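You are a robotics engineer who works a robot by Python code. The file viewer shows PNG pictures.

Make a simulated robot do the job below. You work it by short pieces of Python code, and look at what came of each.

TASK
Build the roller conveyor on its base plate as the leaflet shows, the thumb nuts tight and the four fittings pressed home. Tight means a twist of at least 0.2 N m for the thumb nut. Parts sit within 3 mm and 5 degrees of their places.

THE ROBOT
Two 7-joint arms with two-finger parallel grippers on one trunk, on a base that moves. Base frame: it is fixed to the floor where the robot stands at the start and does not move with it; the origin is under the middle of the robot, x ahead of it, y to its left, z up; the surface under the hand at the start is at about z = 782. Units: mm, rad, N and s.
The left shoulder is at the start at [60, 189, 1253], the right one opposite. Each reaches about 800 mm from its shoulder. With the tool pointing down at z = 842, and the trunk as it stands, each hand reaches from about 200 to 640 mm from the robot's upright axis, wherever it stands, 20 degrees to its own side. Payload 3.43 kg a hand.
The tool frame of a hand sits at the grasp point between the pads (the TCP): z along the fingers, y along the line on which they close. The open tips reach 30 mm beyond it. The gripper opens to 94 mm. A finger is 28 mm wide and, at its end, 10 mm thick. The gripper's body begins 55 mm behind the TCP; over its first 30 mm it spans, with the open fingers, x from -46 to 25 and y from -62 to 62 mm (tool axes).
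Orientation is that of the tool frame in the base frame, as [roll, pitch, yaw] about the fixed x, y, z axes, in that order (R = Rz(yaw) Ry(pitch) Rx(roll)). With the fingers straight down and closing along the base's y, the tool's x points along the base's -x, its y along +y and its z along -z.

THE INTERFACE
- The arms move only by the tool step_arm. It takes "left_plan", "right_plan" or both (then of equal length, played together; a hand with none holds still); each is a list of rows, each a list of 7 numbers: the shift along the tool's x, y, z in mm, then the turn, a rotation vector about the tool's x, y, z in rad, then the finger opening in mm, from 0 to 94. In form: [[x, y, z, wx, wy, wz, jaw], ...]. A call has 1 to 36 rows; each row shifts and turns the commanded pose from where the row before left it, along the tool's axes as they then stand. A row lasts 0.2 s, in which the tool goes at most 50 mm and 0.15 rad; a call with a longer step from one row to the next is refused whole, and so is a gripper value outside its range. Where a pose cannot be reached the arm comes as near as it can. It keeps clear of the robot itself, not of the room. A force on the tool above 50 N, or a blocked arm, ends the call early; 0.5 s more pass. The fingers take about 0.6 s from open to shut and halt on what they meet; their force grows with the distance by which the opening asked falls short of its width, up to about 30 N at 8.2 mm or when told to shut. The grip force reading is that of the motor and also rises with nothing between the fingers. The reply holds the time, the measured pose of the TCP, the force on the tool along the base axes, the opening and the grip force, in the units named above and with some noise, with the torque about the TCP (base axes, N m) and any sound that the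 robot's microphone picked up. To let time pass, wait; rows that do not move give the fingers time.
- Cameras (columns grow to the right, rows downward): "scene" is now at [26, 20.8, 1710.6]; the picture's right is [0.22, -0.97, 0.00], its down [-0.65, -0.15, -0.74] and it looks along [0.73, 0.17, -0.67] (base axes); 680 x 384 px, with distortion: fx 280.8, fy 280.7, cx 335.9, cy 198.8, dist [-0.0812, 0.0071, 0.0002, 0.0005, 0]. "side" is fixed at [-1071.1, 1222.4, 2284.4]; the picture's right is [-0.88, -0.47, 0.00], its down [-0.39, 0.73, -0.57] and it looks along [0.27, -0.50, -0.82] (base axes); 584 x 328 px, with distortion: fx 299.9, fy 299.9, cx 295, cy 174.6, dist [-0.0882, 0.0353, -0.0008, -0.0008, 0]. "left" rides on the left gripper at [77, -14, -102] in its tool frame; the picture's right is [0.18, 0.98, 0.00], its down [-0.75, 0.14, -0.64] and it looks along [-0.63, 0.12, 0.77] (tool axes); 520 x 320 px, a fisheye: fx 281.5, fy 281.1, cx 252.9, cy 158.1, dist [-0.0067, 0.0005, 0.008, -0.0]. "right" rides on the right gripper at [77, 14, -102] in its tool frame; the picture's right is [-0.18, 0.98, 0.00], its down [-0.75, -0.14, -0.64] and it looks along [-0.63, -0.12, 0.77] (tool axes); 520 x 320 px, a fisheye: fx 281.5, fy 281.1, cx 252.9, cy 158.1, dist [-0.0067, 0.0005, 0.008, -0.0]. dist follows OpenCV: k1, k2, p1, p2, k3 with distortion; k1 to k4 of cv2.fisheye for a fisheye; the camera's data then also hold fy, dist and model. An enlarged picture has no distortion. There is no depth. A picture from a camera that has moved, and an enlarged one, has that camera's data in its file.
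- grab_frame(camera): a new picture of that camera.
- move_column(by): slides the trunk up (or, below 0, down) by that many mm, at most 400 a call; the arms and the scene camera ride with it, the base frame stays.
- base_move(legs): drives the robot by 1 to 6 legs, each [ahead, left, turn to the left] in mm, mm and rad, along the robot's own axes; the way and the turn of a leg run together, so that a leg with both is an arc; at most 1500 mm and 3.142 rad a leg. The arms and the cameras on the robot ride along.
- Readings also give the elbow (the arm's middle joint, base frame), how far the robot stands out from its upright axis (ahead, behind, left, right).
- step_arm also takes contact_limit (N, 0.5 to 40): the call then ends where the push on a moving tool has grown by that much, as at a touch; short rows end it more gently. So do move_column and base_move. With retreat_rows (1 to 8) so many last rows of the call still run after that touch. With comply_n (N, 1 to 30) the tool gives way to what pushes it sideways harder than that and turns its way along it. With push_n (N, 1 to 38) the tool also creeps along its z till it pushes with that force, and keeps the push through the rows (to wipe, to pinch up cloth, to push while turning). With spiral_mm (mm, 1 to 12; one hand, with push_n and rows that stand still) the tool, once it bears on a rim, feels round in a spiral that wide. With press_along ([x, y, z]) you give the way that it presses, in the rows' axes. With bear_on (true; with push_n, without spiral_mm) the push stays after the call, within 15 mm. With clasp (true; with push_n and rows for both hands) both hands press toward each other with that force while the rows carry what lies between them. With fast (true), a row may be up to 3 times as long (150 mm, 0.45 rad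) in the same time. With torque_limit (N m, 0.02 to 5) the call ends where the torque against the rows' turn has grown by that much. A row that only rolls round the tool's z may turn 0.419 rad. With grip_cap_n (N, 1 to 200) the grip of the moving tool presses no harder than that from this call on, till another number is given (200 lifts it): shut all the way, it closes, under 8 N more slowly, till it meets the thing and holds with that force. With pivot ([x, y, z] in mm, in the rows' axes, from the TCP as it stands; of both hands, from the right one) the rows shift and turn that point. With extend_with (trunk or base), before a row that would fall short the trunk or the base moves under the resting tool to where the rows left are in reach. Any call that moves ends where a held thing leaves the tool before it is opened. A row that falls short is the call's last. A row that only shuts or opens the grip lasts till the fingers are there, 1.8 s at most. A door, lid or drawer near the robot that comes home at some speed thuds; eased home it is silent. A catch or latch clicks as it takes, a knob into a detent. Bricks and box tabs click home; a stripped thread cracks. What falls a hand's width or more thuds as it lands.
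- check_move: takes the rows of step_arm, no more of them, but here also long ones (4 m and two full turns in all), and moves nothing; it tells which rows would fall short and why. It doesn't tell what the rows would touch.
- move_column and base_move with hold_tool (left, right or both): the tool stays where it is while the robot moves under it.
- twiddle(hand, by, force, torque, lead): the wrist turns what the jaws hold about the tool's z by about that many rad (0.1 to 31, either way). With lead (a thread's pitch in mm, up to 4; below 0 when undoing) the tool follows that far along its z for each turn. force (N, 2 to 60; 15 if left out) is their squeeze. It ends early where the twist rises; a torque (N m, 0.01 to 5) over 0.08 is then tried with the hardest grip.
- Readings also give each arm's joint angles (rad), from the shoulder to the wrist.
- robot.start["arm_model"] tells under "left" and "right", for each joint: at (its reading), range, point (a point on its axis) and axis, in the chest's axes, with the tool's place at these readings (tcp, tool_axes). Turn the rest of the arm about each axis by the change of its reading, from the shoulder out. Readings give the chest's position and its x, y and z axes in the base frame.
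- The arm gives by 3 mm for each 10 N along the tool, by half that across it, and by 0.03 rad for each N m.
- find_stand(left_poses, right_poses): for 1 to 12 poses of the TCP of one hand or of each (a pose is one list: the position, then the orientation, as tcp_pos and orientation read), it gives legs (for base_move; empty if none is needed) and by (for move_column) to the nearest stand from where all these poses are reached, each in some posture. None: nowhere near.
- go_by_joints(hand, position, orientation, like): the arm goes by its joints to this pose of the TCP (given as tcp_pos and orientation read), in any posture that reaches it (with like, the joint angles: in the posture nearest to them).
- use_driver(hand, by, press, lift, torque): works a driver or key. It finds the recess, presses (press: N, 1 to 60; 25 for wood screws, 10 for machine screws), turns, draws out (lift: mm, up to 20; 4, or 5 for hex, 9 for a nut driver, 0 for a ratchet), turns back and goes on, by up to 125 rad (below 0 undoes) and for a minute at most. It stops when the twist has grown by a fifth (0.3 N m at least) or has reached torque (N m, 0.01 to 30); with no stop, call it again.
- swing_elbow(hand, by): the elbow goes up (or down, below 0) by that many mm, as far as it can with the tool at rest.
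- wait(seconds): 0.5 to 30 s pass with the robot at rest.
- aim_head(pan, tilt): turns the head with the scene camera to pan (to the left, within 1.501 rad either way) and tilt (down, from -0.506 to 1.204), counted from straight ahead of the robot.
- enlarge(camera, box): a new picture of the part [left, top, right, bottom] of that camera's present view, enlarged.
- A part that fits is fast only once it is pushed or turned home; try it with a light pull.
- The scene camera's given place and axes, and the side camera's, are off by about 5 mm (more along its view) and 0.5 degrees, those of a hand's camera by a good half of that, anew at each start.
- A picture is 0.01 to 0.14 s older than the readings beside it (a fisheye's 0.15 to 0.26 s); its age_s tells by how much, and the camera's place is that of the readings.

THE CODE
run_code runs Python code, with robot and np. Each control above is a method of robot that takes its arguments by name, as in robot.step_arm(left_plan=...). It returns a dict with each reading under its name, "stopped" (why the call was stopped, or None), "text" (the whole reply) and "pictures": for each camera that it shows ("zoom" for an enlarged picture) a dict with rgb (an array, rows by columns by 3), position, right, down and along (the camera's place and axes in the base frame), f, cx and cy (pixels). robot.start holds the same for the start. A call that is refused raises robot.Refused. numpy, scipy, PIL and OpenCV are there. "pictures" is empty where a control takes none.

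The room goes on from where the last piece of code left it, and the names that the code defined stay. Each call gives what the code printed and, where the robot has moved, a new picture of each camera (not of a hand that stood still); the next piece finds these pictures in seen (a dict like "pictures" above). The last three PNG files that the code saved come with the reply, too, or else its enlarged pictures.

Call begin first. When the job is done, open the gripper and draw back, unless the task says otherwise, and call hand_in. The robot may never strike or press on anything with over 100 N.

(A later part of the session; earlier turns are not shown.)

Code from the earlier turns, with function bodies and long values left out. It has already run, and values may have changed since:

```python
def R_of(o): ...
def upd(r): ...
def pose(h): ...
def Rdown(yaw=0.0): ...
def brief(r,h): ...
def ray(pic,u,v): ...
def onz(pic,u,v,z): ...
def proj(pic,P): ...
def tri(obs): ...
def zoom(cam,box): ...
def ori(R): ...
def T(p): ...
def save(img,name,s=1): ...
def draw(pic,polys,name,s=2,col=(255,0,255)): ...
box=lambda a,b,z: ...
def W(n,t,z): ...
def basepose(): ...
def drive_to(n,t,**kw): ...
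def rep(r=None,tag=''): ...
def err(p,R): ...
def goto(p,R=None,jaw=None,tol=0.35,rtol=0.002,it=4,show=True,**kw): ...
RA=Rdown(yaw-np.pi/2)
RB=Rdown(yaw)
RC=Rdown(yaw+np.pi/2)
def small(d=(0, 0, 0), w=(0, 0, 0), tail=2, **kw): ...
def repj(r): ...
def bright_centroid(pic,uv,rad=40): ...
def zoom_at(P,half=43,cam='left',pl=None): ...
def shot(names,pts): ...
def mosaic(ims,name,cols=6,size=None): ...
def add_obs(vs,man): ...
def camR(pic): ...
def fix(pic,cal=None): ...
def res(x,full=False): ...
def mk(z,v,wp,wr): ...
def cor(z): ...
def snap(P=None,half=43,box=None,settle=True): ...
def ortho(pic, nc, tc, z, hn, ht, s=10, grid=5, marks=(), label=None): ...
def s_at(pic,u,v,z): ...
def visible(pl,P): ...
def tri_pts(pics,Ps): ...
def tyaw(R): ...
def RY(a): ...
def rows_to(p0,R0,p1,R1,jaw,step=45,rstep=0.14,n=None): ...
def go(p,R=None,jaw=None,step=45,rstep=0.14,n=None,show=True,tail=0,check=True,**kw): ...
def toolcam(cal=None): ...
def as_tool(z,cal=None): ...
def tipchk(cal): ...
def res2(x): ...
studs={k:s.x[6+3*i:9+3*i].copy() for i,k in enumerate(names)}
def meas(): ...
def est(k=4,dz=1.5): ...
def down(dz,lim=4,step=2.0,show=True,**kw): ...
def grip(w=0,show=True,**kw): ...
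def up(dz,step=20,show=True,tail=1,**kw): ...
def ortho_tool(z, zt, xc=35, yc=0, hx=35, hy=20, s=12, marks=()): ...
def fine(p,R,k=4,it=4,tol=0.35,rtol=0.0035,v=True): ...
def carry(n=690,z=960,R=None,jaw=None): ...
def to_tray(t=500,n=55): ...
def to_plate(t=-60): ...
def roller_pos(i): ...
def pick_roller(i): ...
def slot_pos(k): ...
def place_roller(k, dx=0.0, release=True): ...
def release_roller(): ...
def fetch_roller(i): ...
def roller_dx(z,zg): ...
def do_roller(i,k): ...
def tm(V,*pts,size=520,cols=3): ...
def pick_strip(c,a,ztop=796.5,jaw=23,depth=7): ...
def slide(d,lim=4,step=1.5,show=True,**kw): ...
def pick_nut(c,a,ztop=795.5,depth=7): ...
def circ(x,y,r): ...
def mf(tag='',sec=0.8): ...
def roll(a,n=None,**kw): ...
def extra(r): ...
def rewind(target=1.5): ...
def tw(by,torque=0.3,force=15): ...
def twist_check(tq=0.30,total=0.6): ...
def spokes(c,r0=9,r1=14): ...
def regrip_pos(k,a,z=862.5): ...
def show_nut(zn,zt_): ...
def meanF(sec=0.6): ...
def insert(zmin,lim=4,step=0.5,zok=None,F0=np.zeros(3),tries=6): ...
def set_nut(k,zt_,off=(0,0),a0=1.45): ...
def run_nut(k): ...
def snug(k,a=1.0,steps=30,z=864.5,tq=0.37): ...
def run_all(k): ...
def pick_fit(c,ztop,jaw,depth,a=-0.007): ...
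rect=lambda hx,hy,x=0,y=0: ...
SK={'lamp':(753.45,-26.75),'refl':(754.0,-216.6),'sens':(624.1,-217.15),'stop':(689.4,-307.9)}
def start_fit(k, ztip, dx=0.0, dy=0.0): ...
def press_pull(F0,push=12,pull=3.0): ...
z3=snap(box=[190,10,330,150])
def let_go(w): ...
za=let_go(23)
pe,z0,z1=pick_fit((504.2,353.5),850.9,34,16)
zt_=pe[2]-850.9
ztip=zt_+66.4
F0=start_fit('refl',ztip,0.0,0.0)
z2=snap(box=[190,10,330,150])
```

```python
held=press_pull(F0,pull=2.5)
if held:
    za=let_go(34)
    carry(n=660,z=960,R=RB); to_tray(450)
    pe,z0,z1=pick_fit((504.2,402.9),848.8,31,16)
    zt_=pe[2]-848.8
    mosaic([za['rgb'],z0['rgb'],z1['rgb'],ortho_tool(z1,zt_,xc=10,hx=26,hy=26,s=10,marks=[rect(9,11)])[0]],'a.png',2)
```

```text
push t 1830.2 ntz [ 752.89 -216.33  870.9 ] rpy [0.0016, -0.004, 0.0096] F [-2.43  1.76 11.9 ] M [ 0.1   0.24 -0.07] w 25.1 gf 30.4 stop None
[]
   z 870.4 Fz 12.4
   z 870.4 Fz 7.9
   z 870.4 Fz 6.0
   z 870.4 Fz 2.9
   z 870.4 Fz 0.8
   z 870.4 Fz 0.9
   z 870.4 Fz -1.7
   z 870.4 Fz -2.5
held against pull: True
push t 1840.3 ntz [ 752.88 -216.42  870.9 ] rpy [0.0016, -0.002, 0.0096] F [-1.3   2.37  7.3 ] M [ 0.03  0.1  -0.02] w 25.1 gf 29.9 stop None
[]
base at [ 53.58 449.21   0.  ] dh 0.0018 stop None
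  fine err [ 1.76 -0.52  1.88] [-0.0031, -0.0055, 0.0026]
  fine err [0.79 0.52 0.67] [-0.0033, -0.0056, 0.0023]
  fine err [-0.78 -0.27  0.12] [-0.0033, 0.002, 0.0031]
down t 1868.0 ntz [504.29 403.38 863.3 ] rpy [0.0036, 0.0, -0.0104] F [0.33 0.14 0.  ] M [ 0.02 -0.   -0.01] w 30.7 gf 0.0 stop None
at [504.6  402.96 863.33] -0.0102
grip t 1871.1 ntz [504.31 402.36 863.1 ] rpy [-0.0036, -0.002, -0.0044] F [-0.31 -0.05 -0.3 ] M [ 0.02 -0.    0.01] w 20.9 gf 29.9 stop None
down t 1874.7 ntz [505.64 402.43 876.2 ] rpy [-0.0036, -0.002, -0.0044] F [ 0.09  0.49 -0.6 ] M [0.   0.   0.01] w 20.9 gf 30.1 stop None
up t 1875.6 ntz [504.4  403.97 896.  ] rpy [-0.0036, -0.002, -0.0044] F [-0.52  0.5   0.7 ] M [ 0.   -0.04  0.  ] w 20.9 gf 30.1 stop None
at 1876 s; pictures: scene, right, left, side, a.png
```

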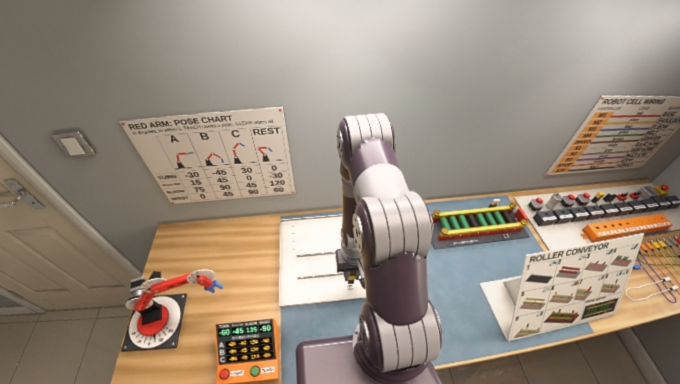

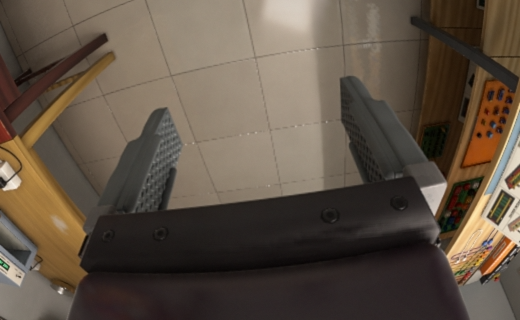

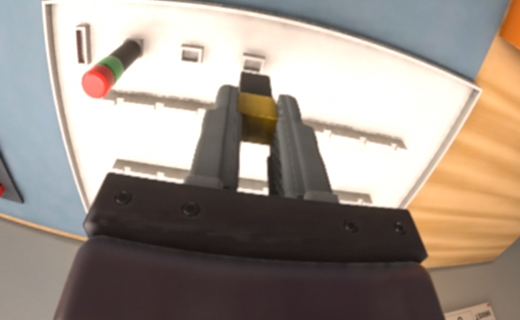

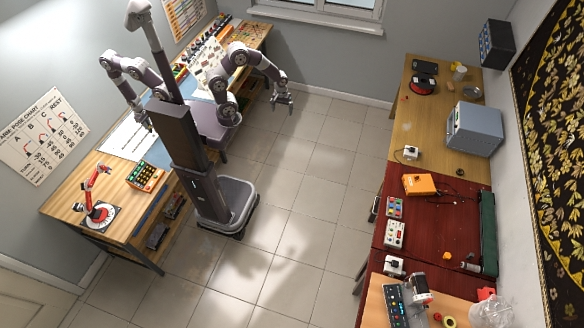

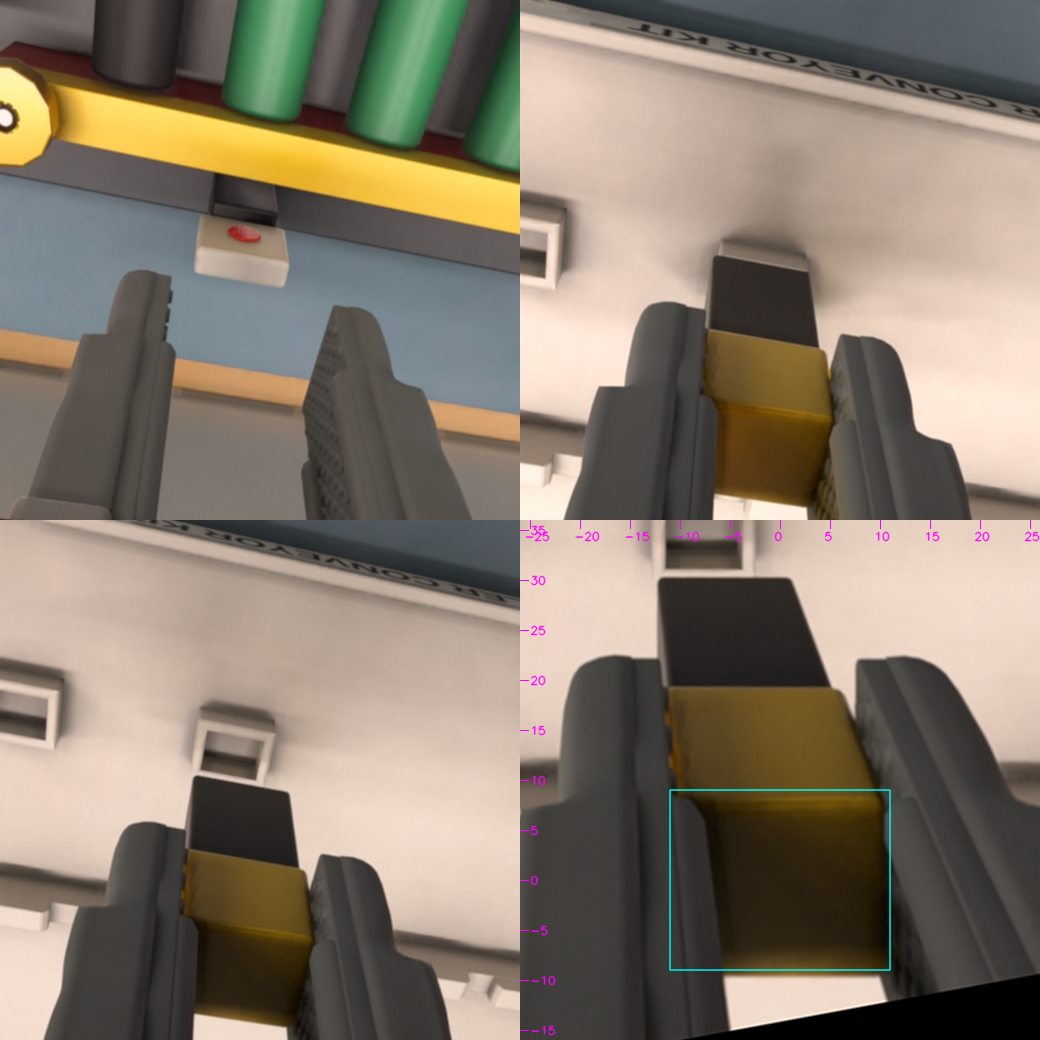

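```python
carry(n=624,z=960,R=RB); to_plate(-130)
ztip=zt_+64.3
F0=start_fit('sens',ztip,-0.3,0.0)
z2=snap(box=[190,10,330,150]); mosaic([z1['rgb'],z2['rgb']],'a.png',2)
```

```text
base at [  49.71 -132.6     0.  ] dh -0.0002 stop None
  fine err [-0.46 -1.98 -1.27] [-0.0011, 0.0061, -0.0004]
  fine err [-1.11 -0.85 -0.19] [-0.0017, -0.0036, -0.0008]
  fine err [0.05 0.1  0.02] [-0.0007, 0.0046, -0.0006]
  fine err [ 0.16 -0.22  0.06] [-0.0012, 0.0046, -0.0004]
  ins z 867.6 F [-0.05 -0.23  0.14] stopped ['heard: snap']
tenon end z 788.7484221123497
at 1904 s; pictures: scene, right, left, side, a.png
```

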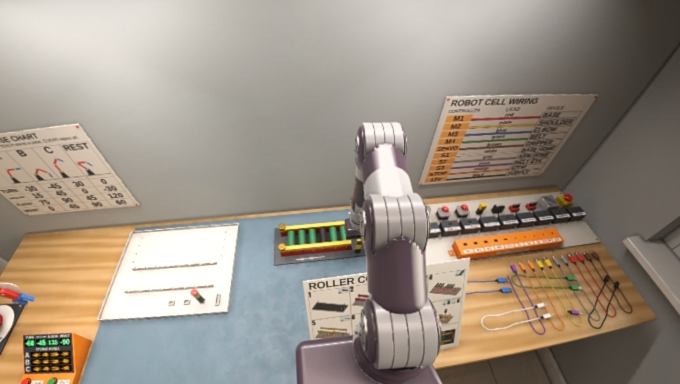

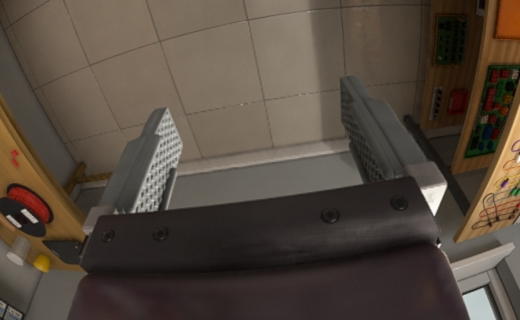

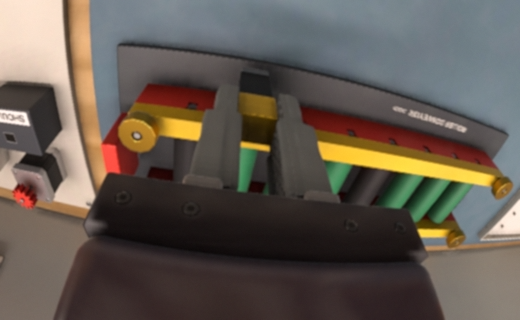

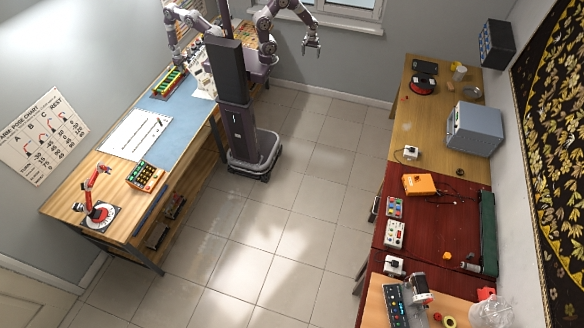

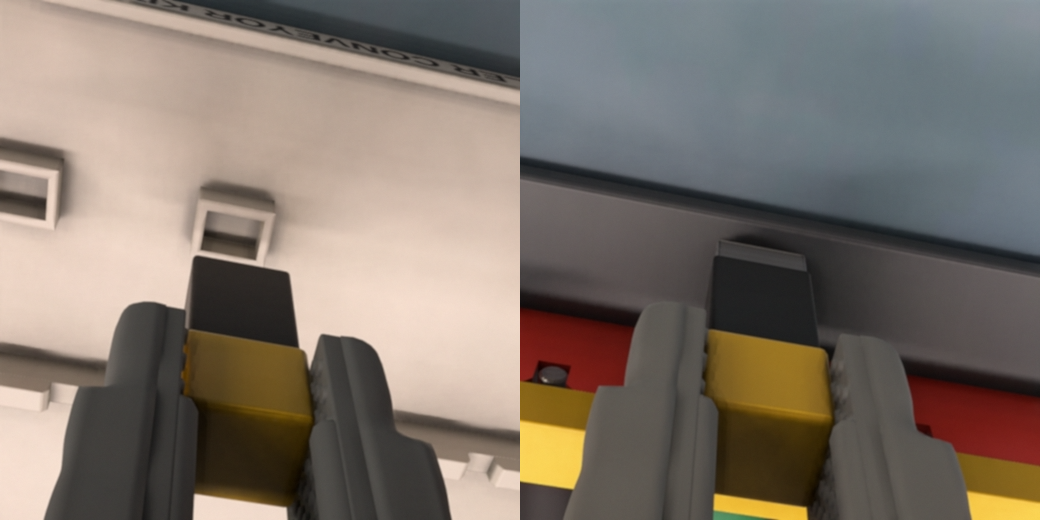

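```python
held=press_pull(F0,pull=2.5)
if held:
    za=let_go(31)
    carry(n=640,z=960,R=RB); to_tray(370)
    pe,z0,z1=pick_fit((503.3,303.3),857.9,29,20)
    zt_=pe[2]-857.9
    mosaic([za['rgb'],z0['rgb'],z1['rgb'],ortho_tool(z1,zt_+1,xc=10,hx=26,hy=26,s=10,marks=[circ(0,0,10)])[0]],'a.png',2)
```

```text
push t 1906.7 ntz [ 623.5  -218.86  867.9 ] rpy [-0.0016, -0.005, 0.0036] F [-0.11 -0.59 11.2 ] M [-0.01  0.05  0.01] w 20.9 gf 29.8 stop None
[]
   z 867.6 Fz 12.0
   z 867.6 Fz 6.9
   z 867.6 Fz 4.5
   z 867.6 Fz 2.7
   z 867.6 Fz -0.0
   z 867.6 Fz 0.2
   z 867.6 Fz -0.2
   z 867.6 Fz -2.9
held against pull: True
push t 1916.8 ntz [ 623.5  -218.86  867.9 ] rpy [-0.0016, -0.003, 0.0036] F [-0.59  0.11  6.7 ] M [-0.01 -0.01  0.01] w 20.9 gf 29.6 stop None
[]
base at [ 59.54 370.51   0.  ] dh 0.0038 stop None
  fine err [-1.58 -0.87  1.13] [0.0043, 0.0007, 0.0021]
  fine err [-0.91 -0.04  0.19] [0.0039, 0.0003, 0.0016]
  fine err [-0.25  0.03 -0.91] [0.0039, 0.0, 0.0016]
down t 1941.3 ntz [505.52 302.88 868.3 ] rpy [-0.0036, -0.0, -0.0084] F [ 0.1  -0.02  1.6 ] M [ 0.02 -0.   -0.01] w 28.9 gf 0.0 stop None
at [504.61 303.57 868.29] -0.0083
grip t 1944.4 ntz [503.93 303.67 868.9 ] rpy [0.0016, 0.0, -0.0104] F [-1.37  0.86  1.  ] M [-0.   -0.02  0.02] w 18.9 gf 29.7 stop None
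down t 1947.9 ntz [505.72 302.33 882.3 ] rpy [0.0016, 0.0, -0.0104] F [-0.37  0.78  0.1 ] M [ 0.    0.01 -0.06] w 18.9 gf 30.0 stop None
up t 1948.7 ntz [504.03 302.54 903.6 ] rpy [0.0016, 0.0, -0.0104] F [-0.01 -0.61  0.  ] M [0.   0.02 0.  ] w 18.9 gf 30.4 stop None
at 1949 s; pictures: scene, right, left, side, a.png
```

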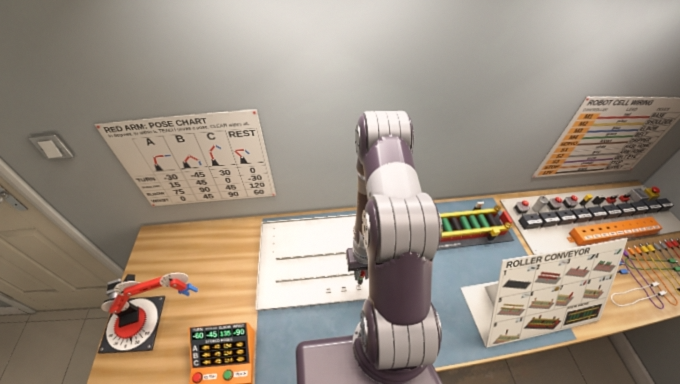

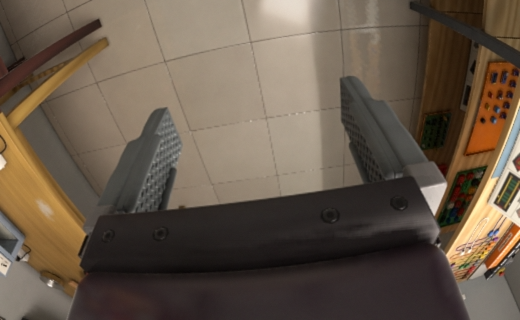

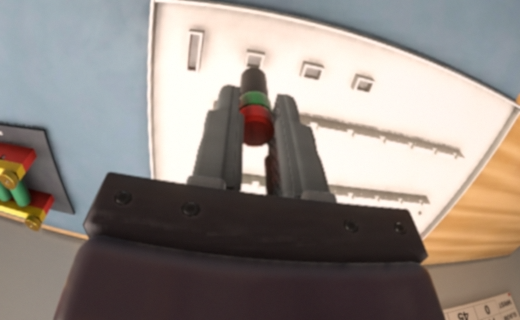

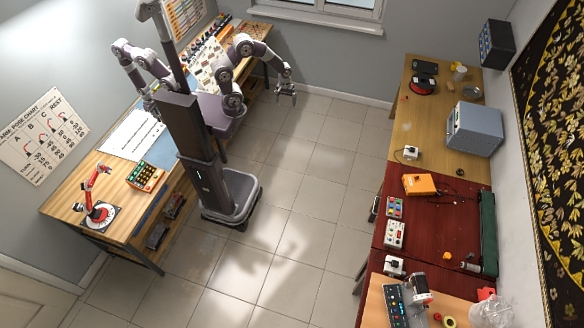

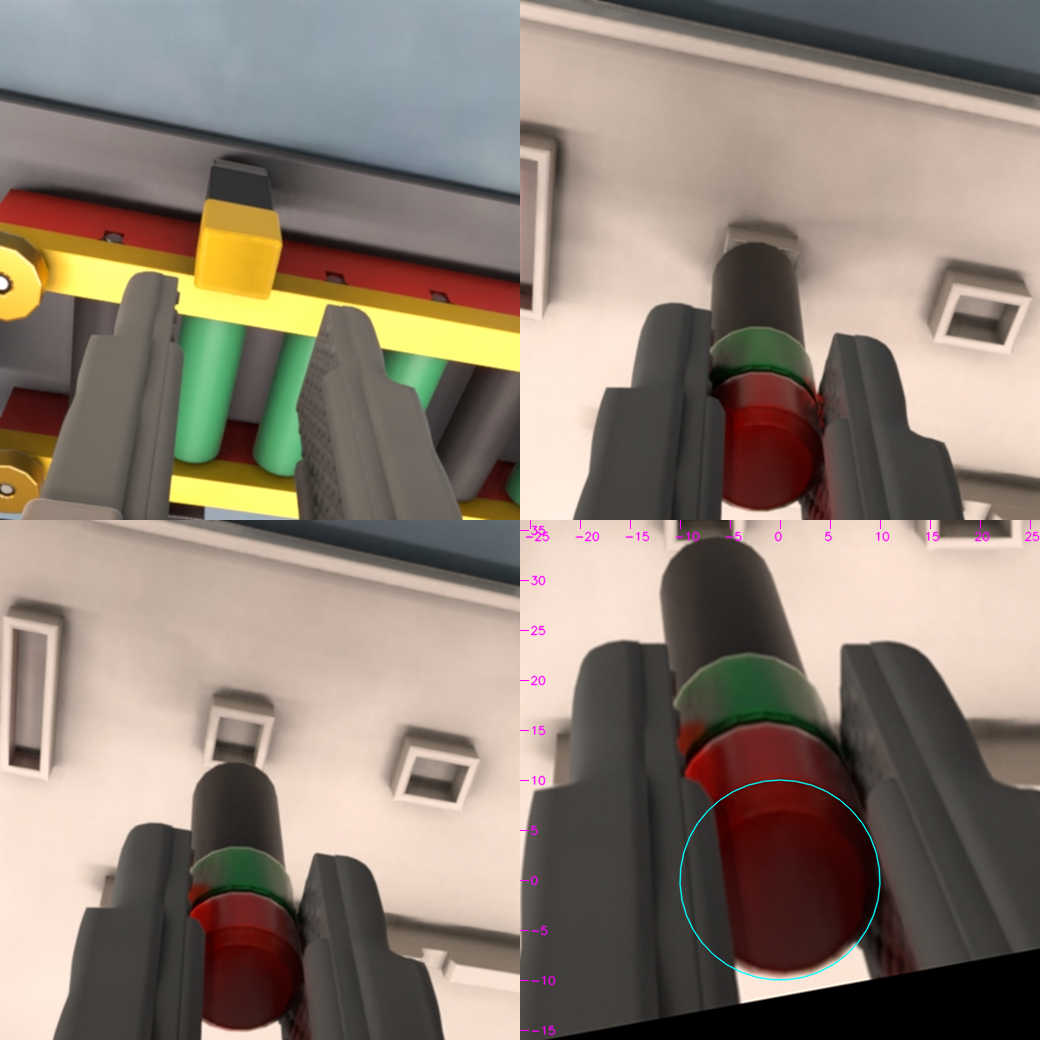

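```python
carry(n=660,z=965,R=RB); to_plate(30)
ztip=zt_+73.4
F0=start_fit('lamp',ztip,0.5,0.0)
z2=snap(box=[190,10,330,150]); mosaic([z1['rgb'],z2['rgb']],'a.png',2)
```

```text
base at [56.35 28.57  0.  ] dh 0.0048 stop None
  fine err [0.26 0.06 0.43] [0.0006, -0.0017, 0.0014]
  ins z 872.9 F [-0.19 -2.37  0.78] stopped ['heard: snap']
tenon end z 789.0608559930786
at 1969 s; pictures: scene, right, left, side, a.png
```

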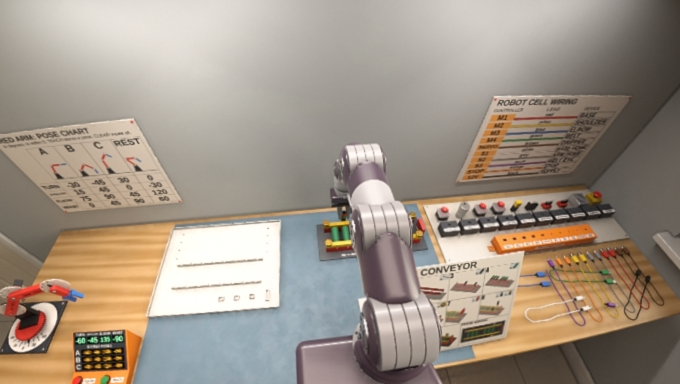

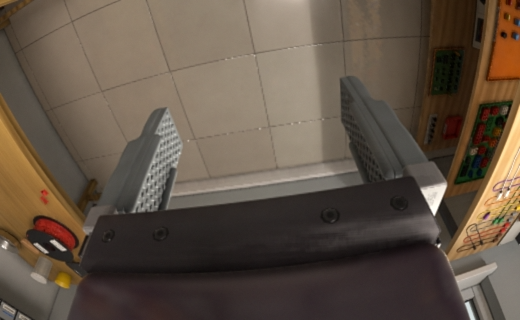

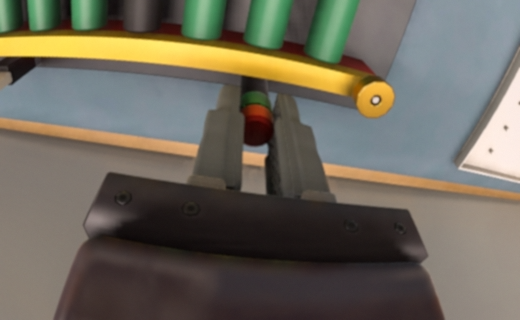

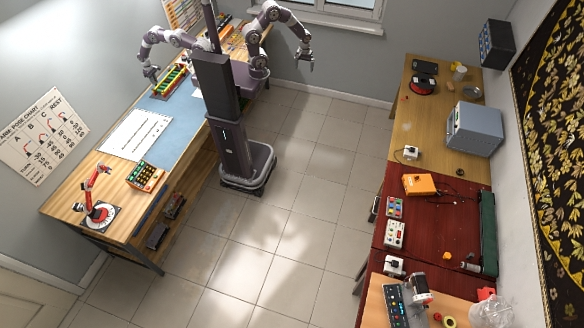

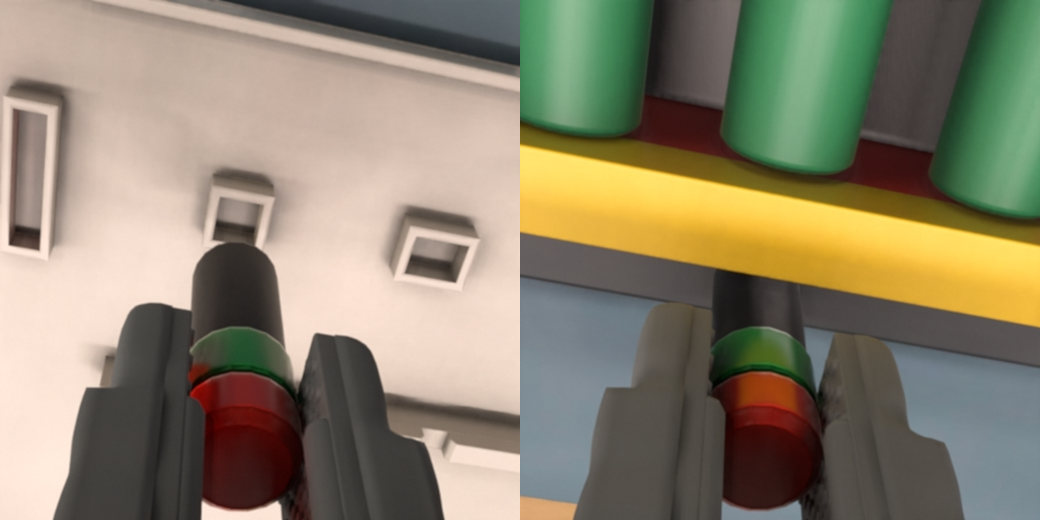

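```python
held=press_pull(F0,pull=2.5)
if held:
    za=let_go(29)
    go(W(690,-30,960),RB,jaw=94,show=False)
    drive_to(54,-60); upd(robot.wait(seconds=1))
    IV=[]
    for p,R in (((700,40,950),RA),((700,-190,950),RA),((690,-290,950),RA),((680,-320,950),RC),((690,-200,950),RC),((720,-30,950),RC)):
        go(W(*p),R,jaw=94,tail=1,show=False,rstep=0.15); IV.append(snap(box=[150,0,360,190]))
    mosaic([z['rgb'] for z in IV],'a.png',3)
    go(W(670,-122,1060),RB,show=False,rstep=0.15)
    top=snap(box=[70,0,430,130]); topf=snap(settle=False)
    save(ortho(topf,689,-122,828,90,215,s=3.4,grid=10),'b.png')
```

```text
push t 1971.2 ntz [754.3  -27.19 872.4 ] rpy [0.0016, 0.0, 0.0016] F [-0.75 -0.78 11.7 ] M [-0.01  0.08  0.  ] w 18.9 gf 29.6 stop None
[]
   z 872.8 Fz 12.1
   z 872.8 Fz 6.1
   z 872.8 Fz 6.3
   z 872.9 Fz 2.8
   z 872.9 Fz 1.1
   z 872.9 Fz 0.5
   z 872.8 Fz 1.1
   z 872.8 Fz -2.0
   z 872.8 Fz -2.0
   z 872.8 Fz -4.7
held against pull: True
push t 1983.5 ntz [754.4  -27.21 872.4 ] rpy [0.0006, 0.001, 0.0016] F [-2.04 -1.16  8.9 ] M [-0.06  0.11  0.  ] w 18.9 gf 30.1 stop None
[]
base at [ 47.24 -63.26   0.  ] dh 0.0028 stop None
at 2012 s; pictures: scene, right, left, side, a.png, b.png
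```

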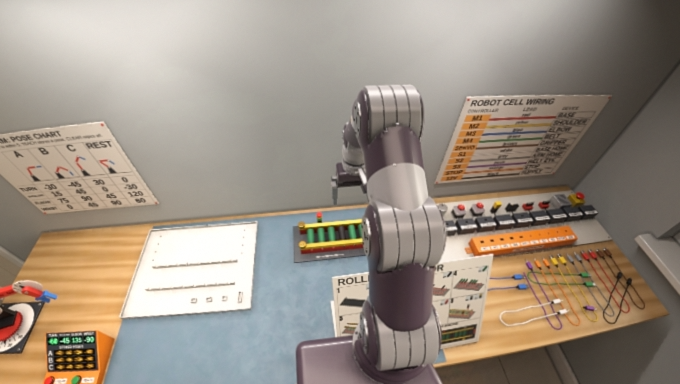

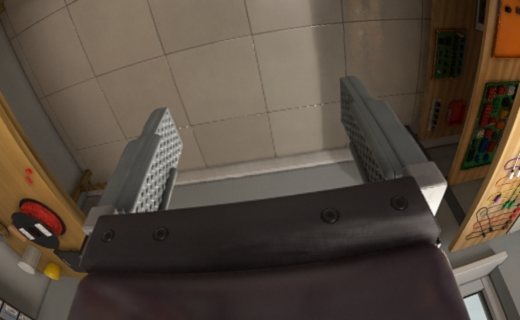

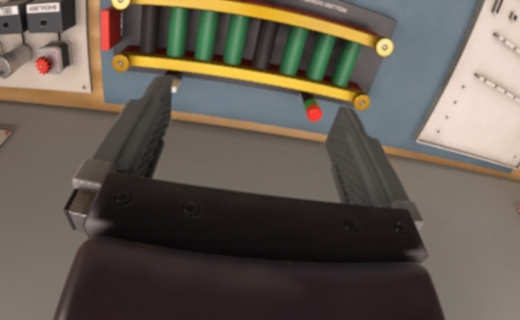

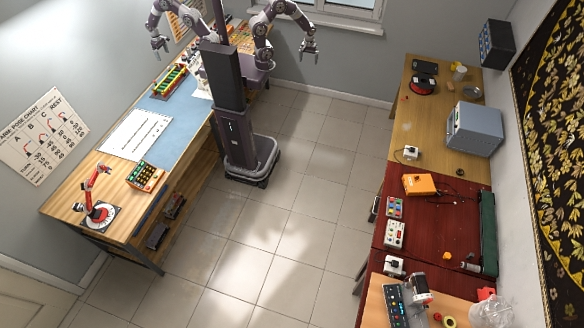

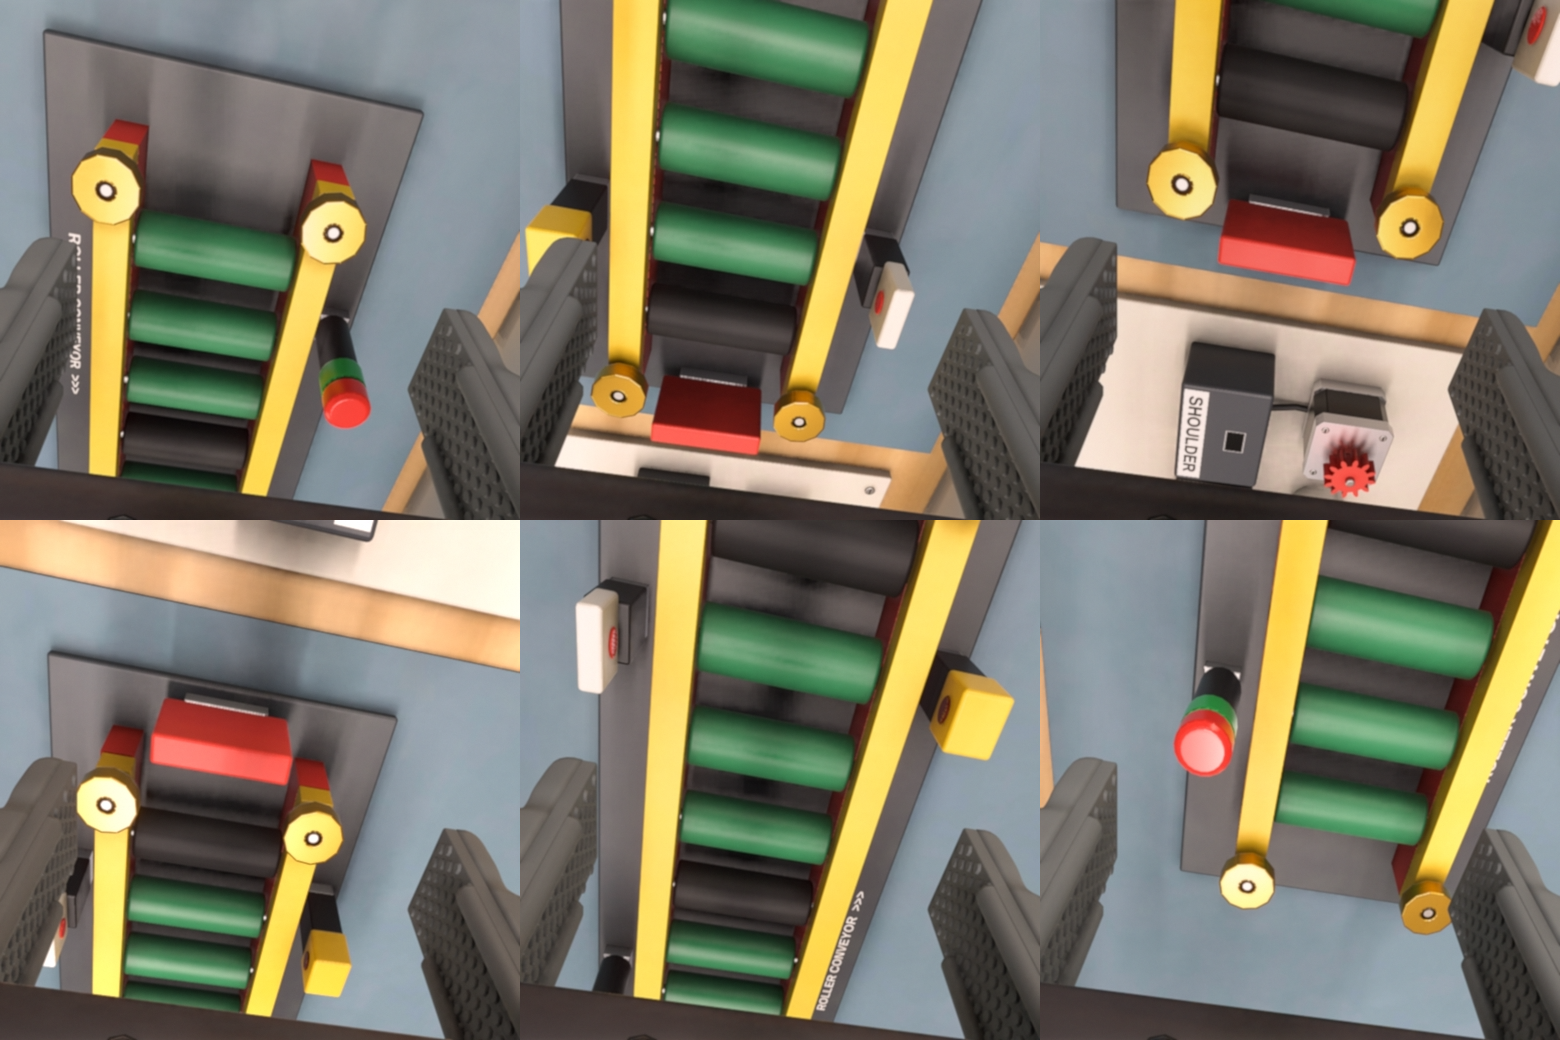

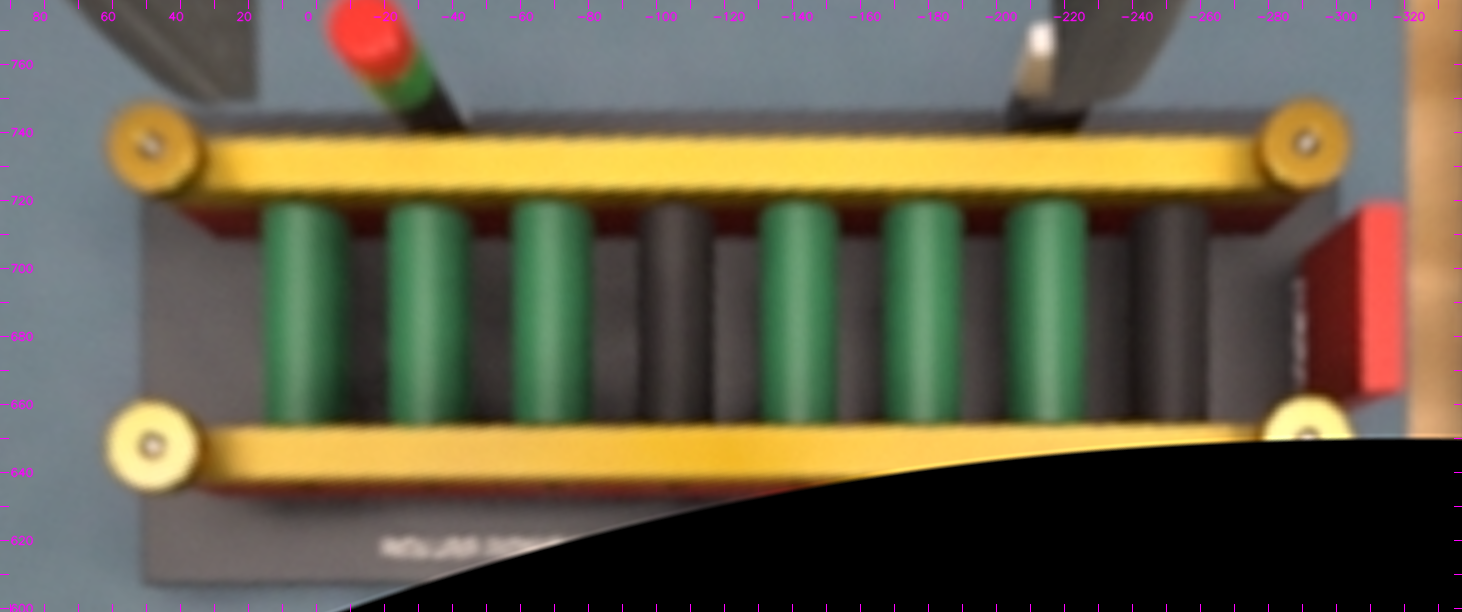

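```python
D={'lamp':tm(IV,(348,411),(1203,748)),'refl':tm(IV,(893,319),(591,647)),'sens':tm(IV,(328,978),(980,727)),'stop':tm(IV,(1286,259),(220,758)),
'NL':tm(IV,(106,190),(1428,913)),'FL':tm(IV,(333,233),(1247,886)),'NR':tm(IV,(1181,185),(313,839),(618,396)),'FR':tm(IV,(1410,228),(106,805),(798,422))}
for k,ob in D.items():
    P,e=tri(ob); print(k,T(P),e,'want',SK[k] if k in SK else T(studs[k]))
go(W(640,-122,1130),RB,jaw=94,show=False)
drive_to(30,200)
go(W(560,250,1130),RB,jaw=94,tail=1)
upd(robot.aim_head(pan=1.2,tilt=0.85))
sc=robot.grab_frame(camera='scene')['pictures']['scene']
u,v=proj(sc,W(689,-122,820))[0]
zf=zoom('scene',[u-75,v-42,u+75,v+42])
```

```text
lamp [753.77 -26.97 862.84] [0.01, 0.01] want (753.45, -26.75)
refl [ 753.66 -217.18  853.85] [0.13, 0.13] want (754.0, -216.6)
sens [ 622.72 -216.53  852.02] [0.62, 0.62] want (624.1, -217.15)
stop [ 689.45 -307.84  834.59] [0.26, 0.26] want (689.4, -307.9)
NL [646.63  40.09 844.1 ] [0.08, 0.08] want [646.18  40.04 843.37]
FL [730.39  40.04 843.86] [0.24, 0.24] want [730.16  40.23 843.65]
NR [ 647.12 -283.99  842.94] [0.13, 0.09, 0.14] want [ 647.19 -284.04  842.98]
FR [ 731.21 -284.07  842.8 ] [0.5, 0.17, 0.4] want [ 731.4  -283.75  843.11]
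base at [ 32.7  200.38   0.  ] dh -0.0022 stop None
 t 2016.2 ntz [ 559.36  246.35 1133.1 ] rpy [-0.0036, -0.001, 0.0026] F [-0.79 -0.98 -0.9 ] M [0.02 0.01 0.  ] w 93.5 gf 0.1 stop None
at 2017 s; pictures: scene, right, left, side, 3282_zoom.png
```

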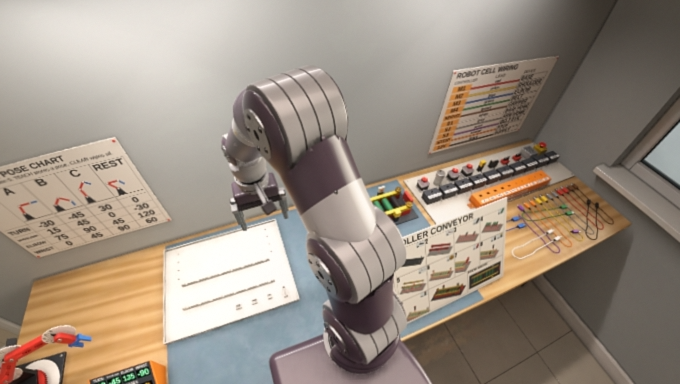

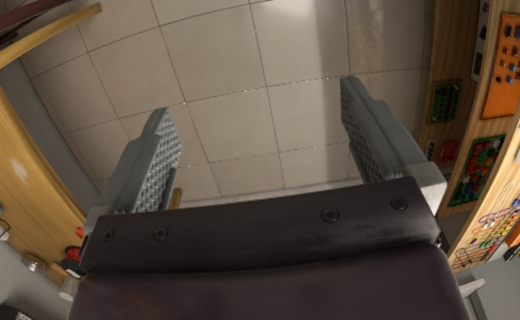

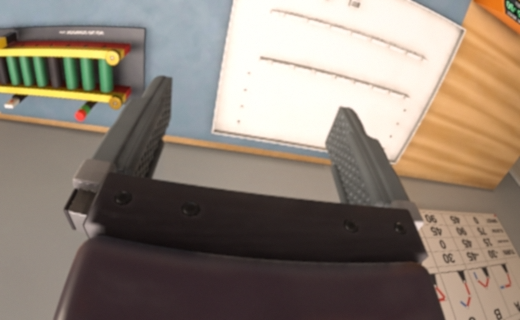

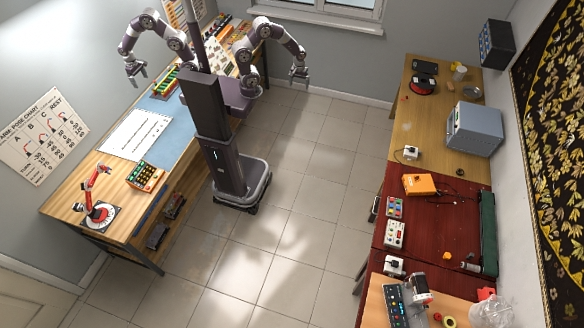

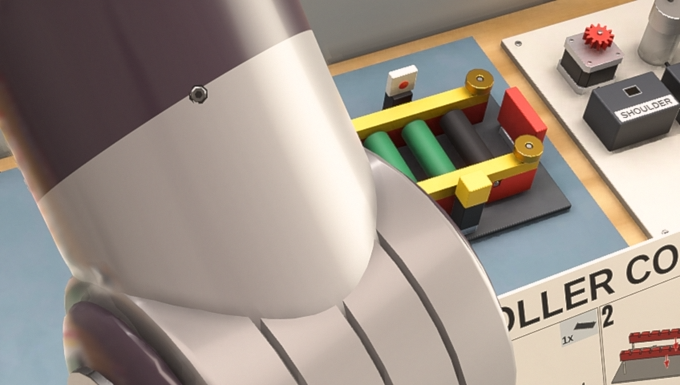

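Request:
hand_in()

```text
Handed in.
```

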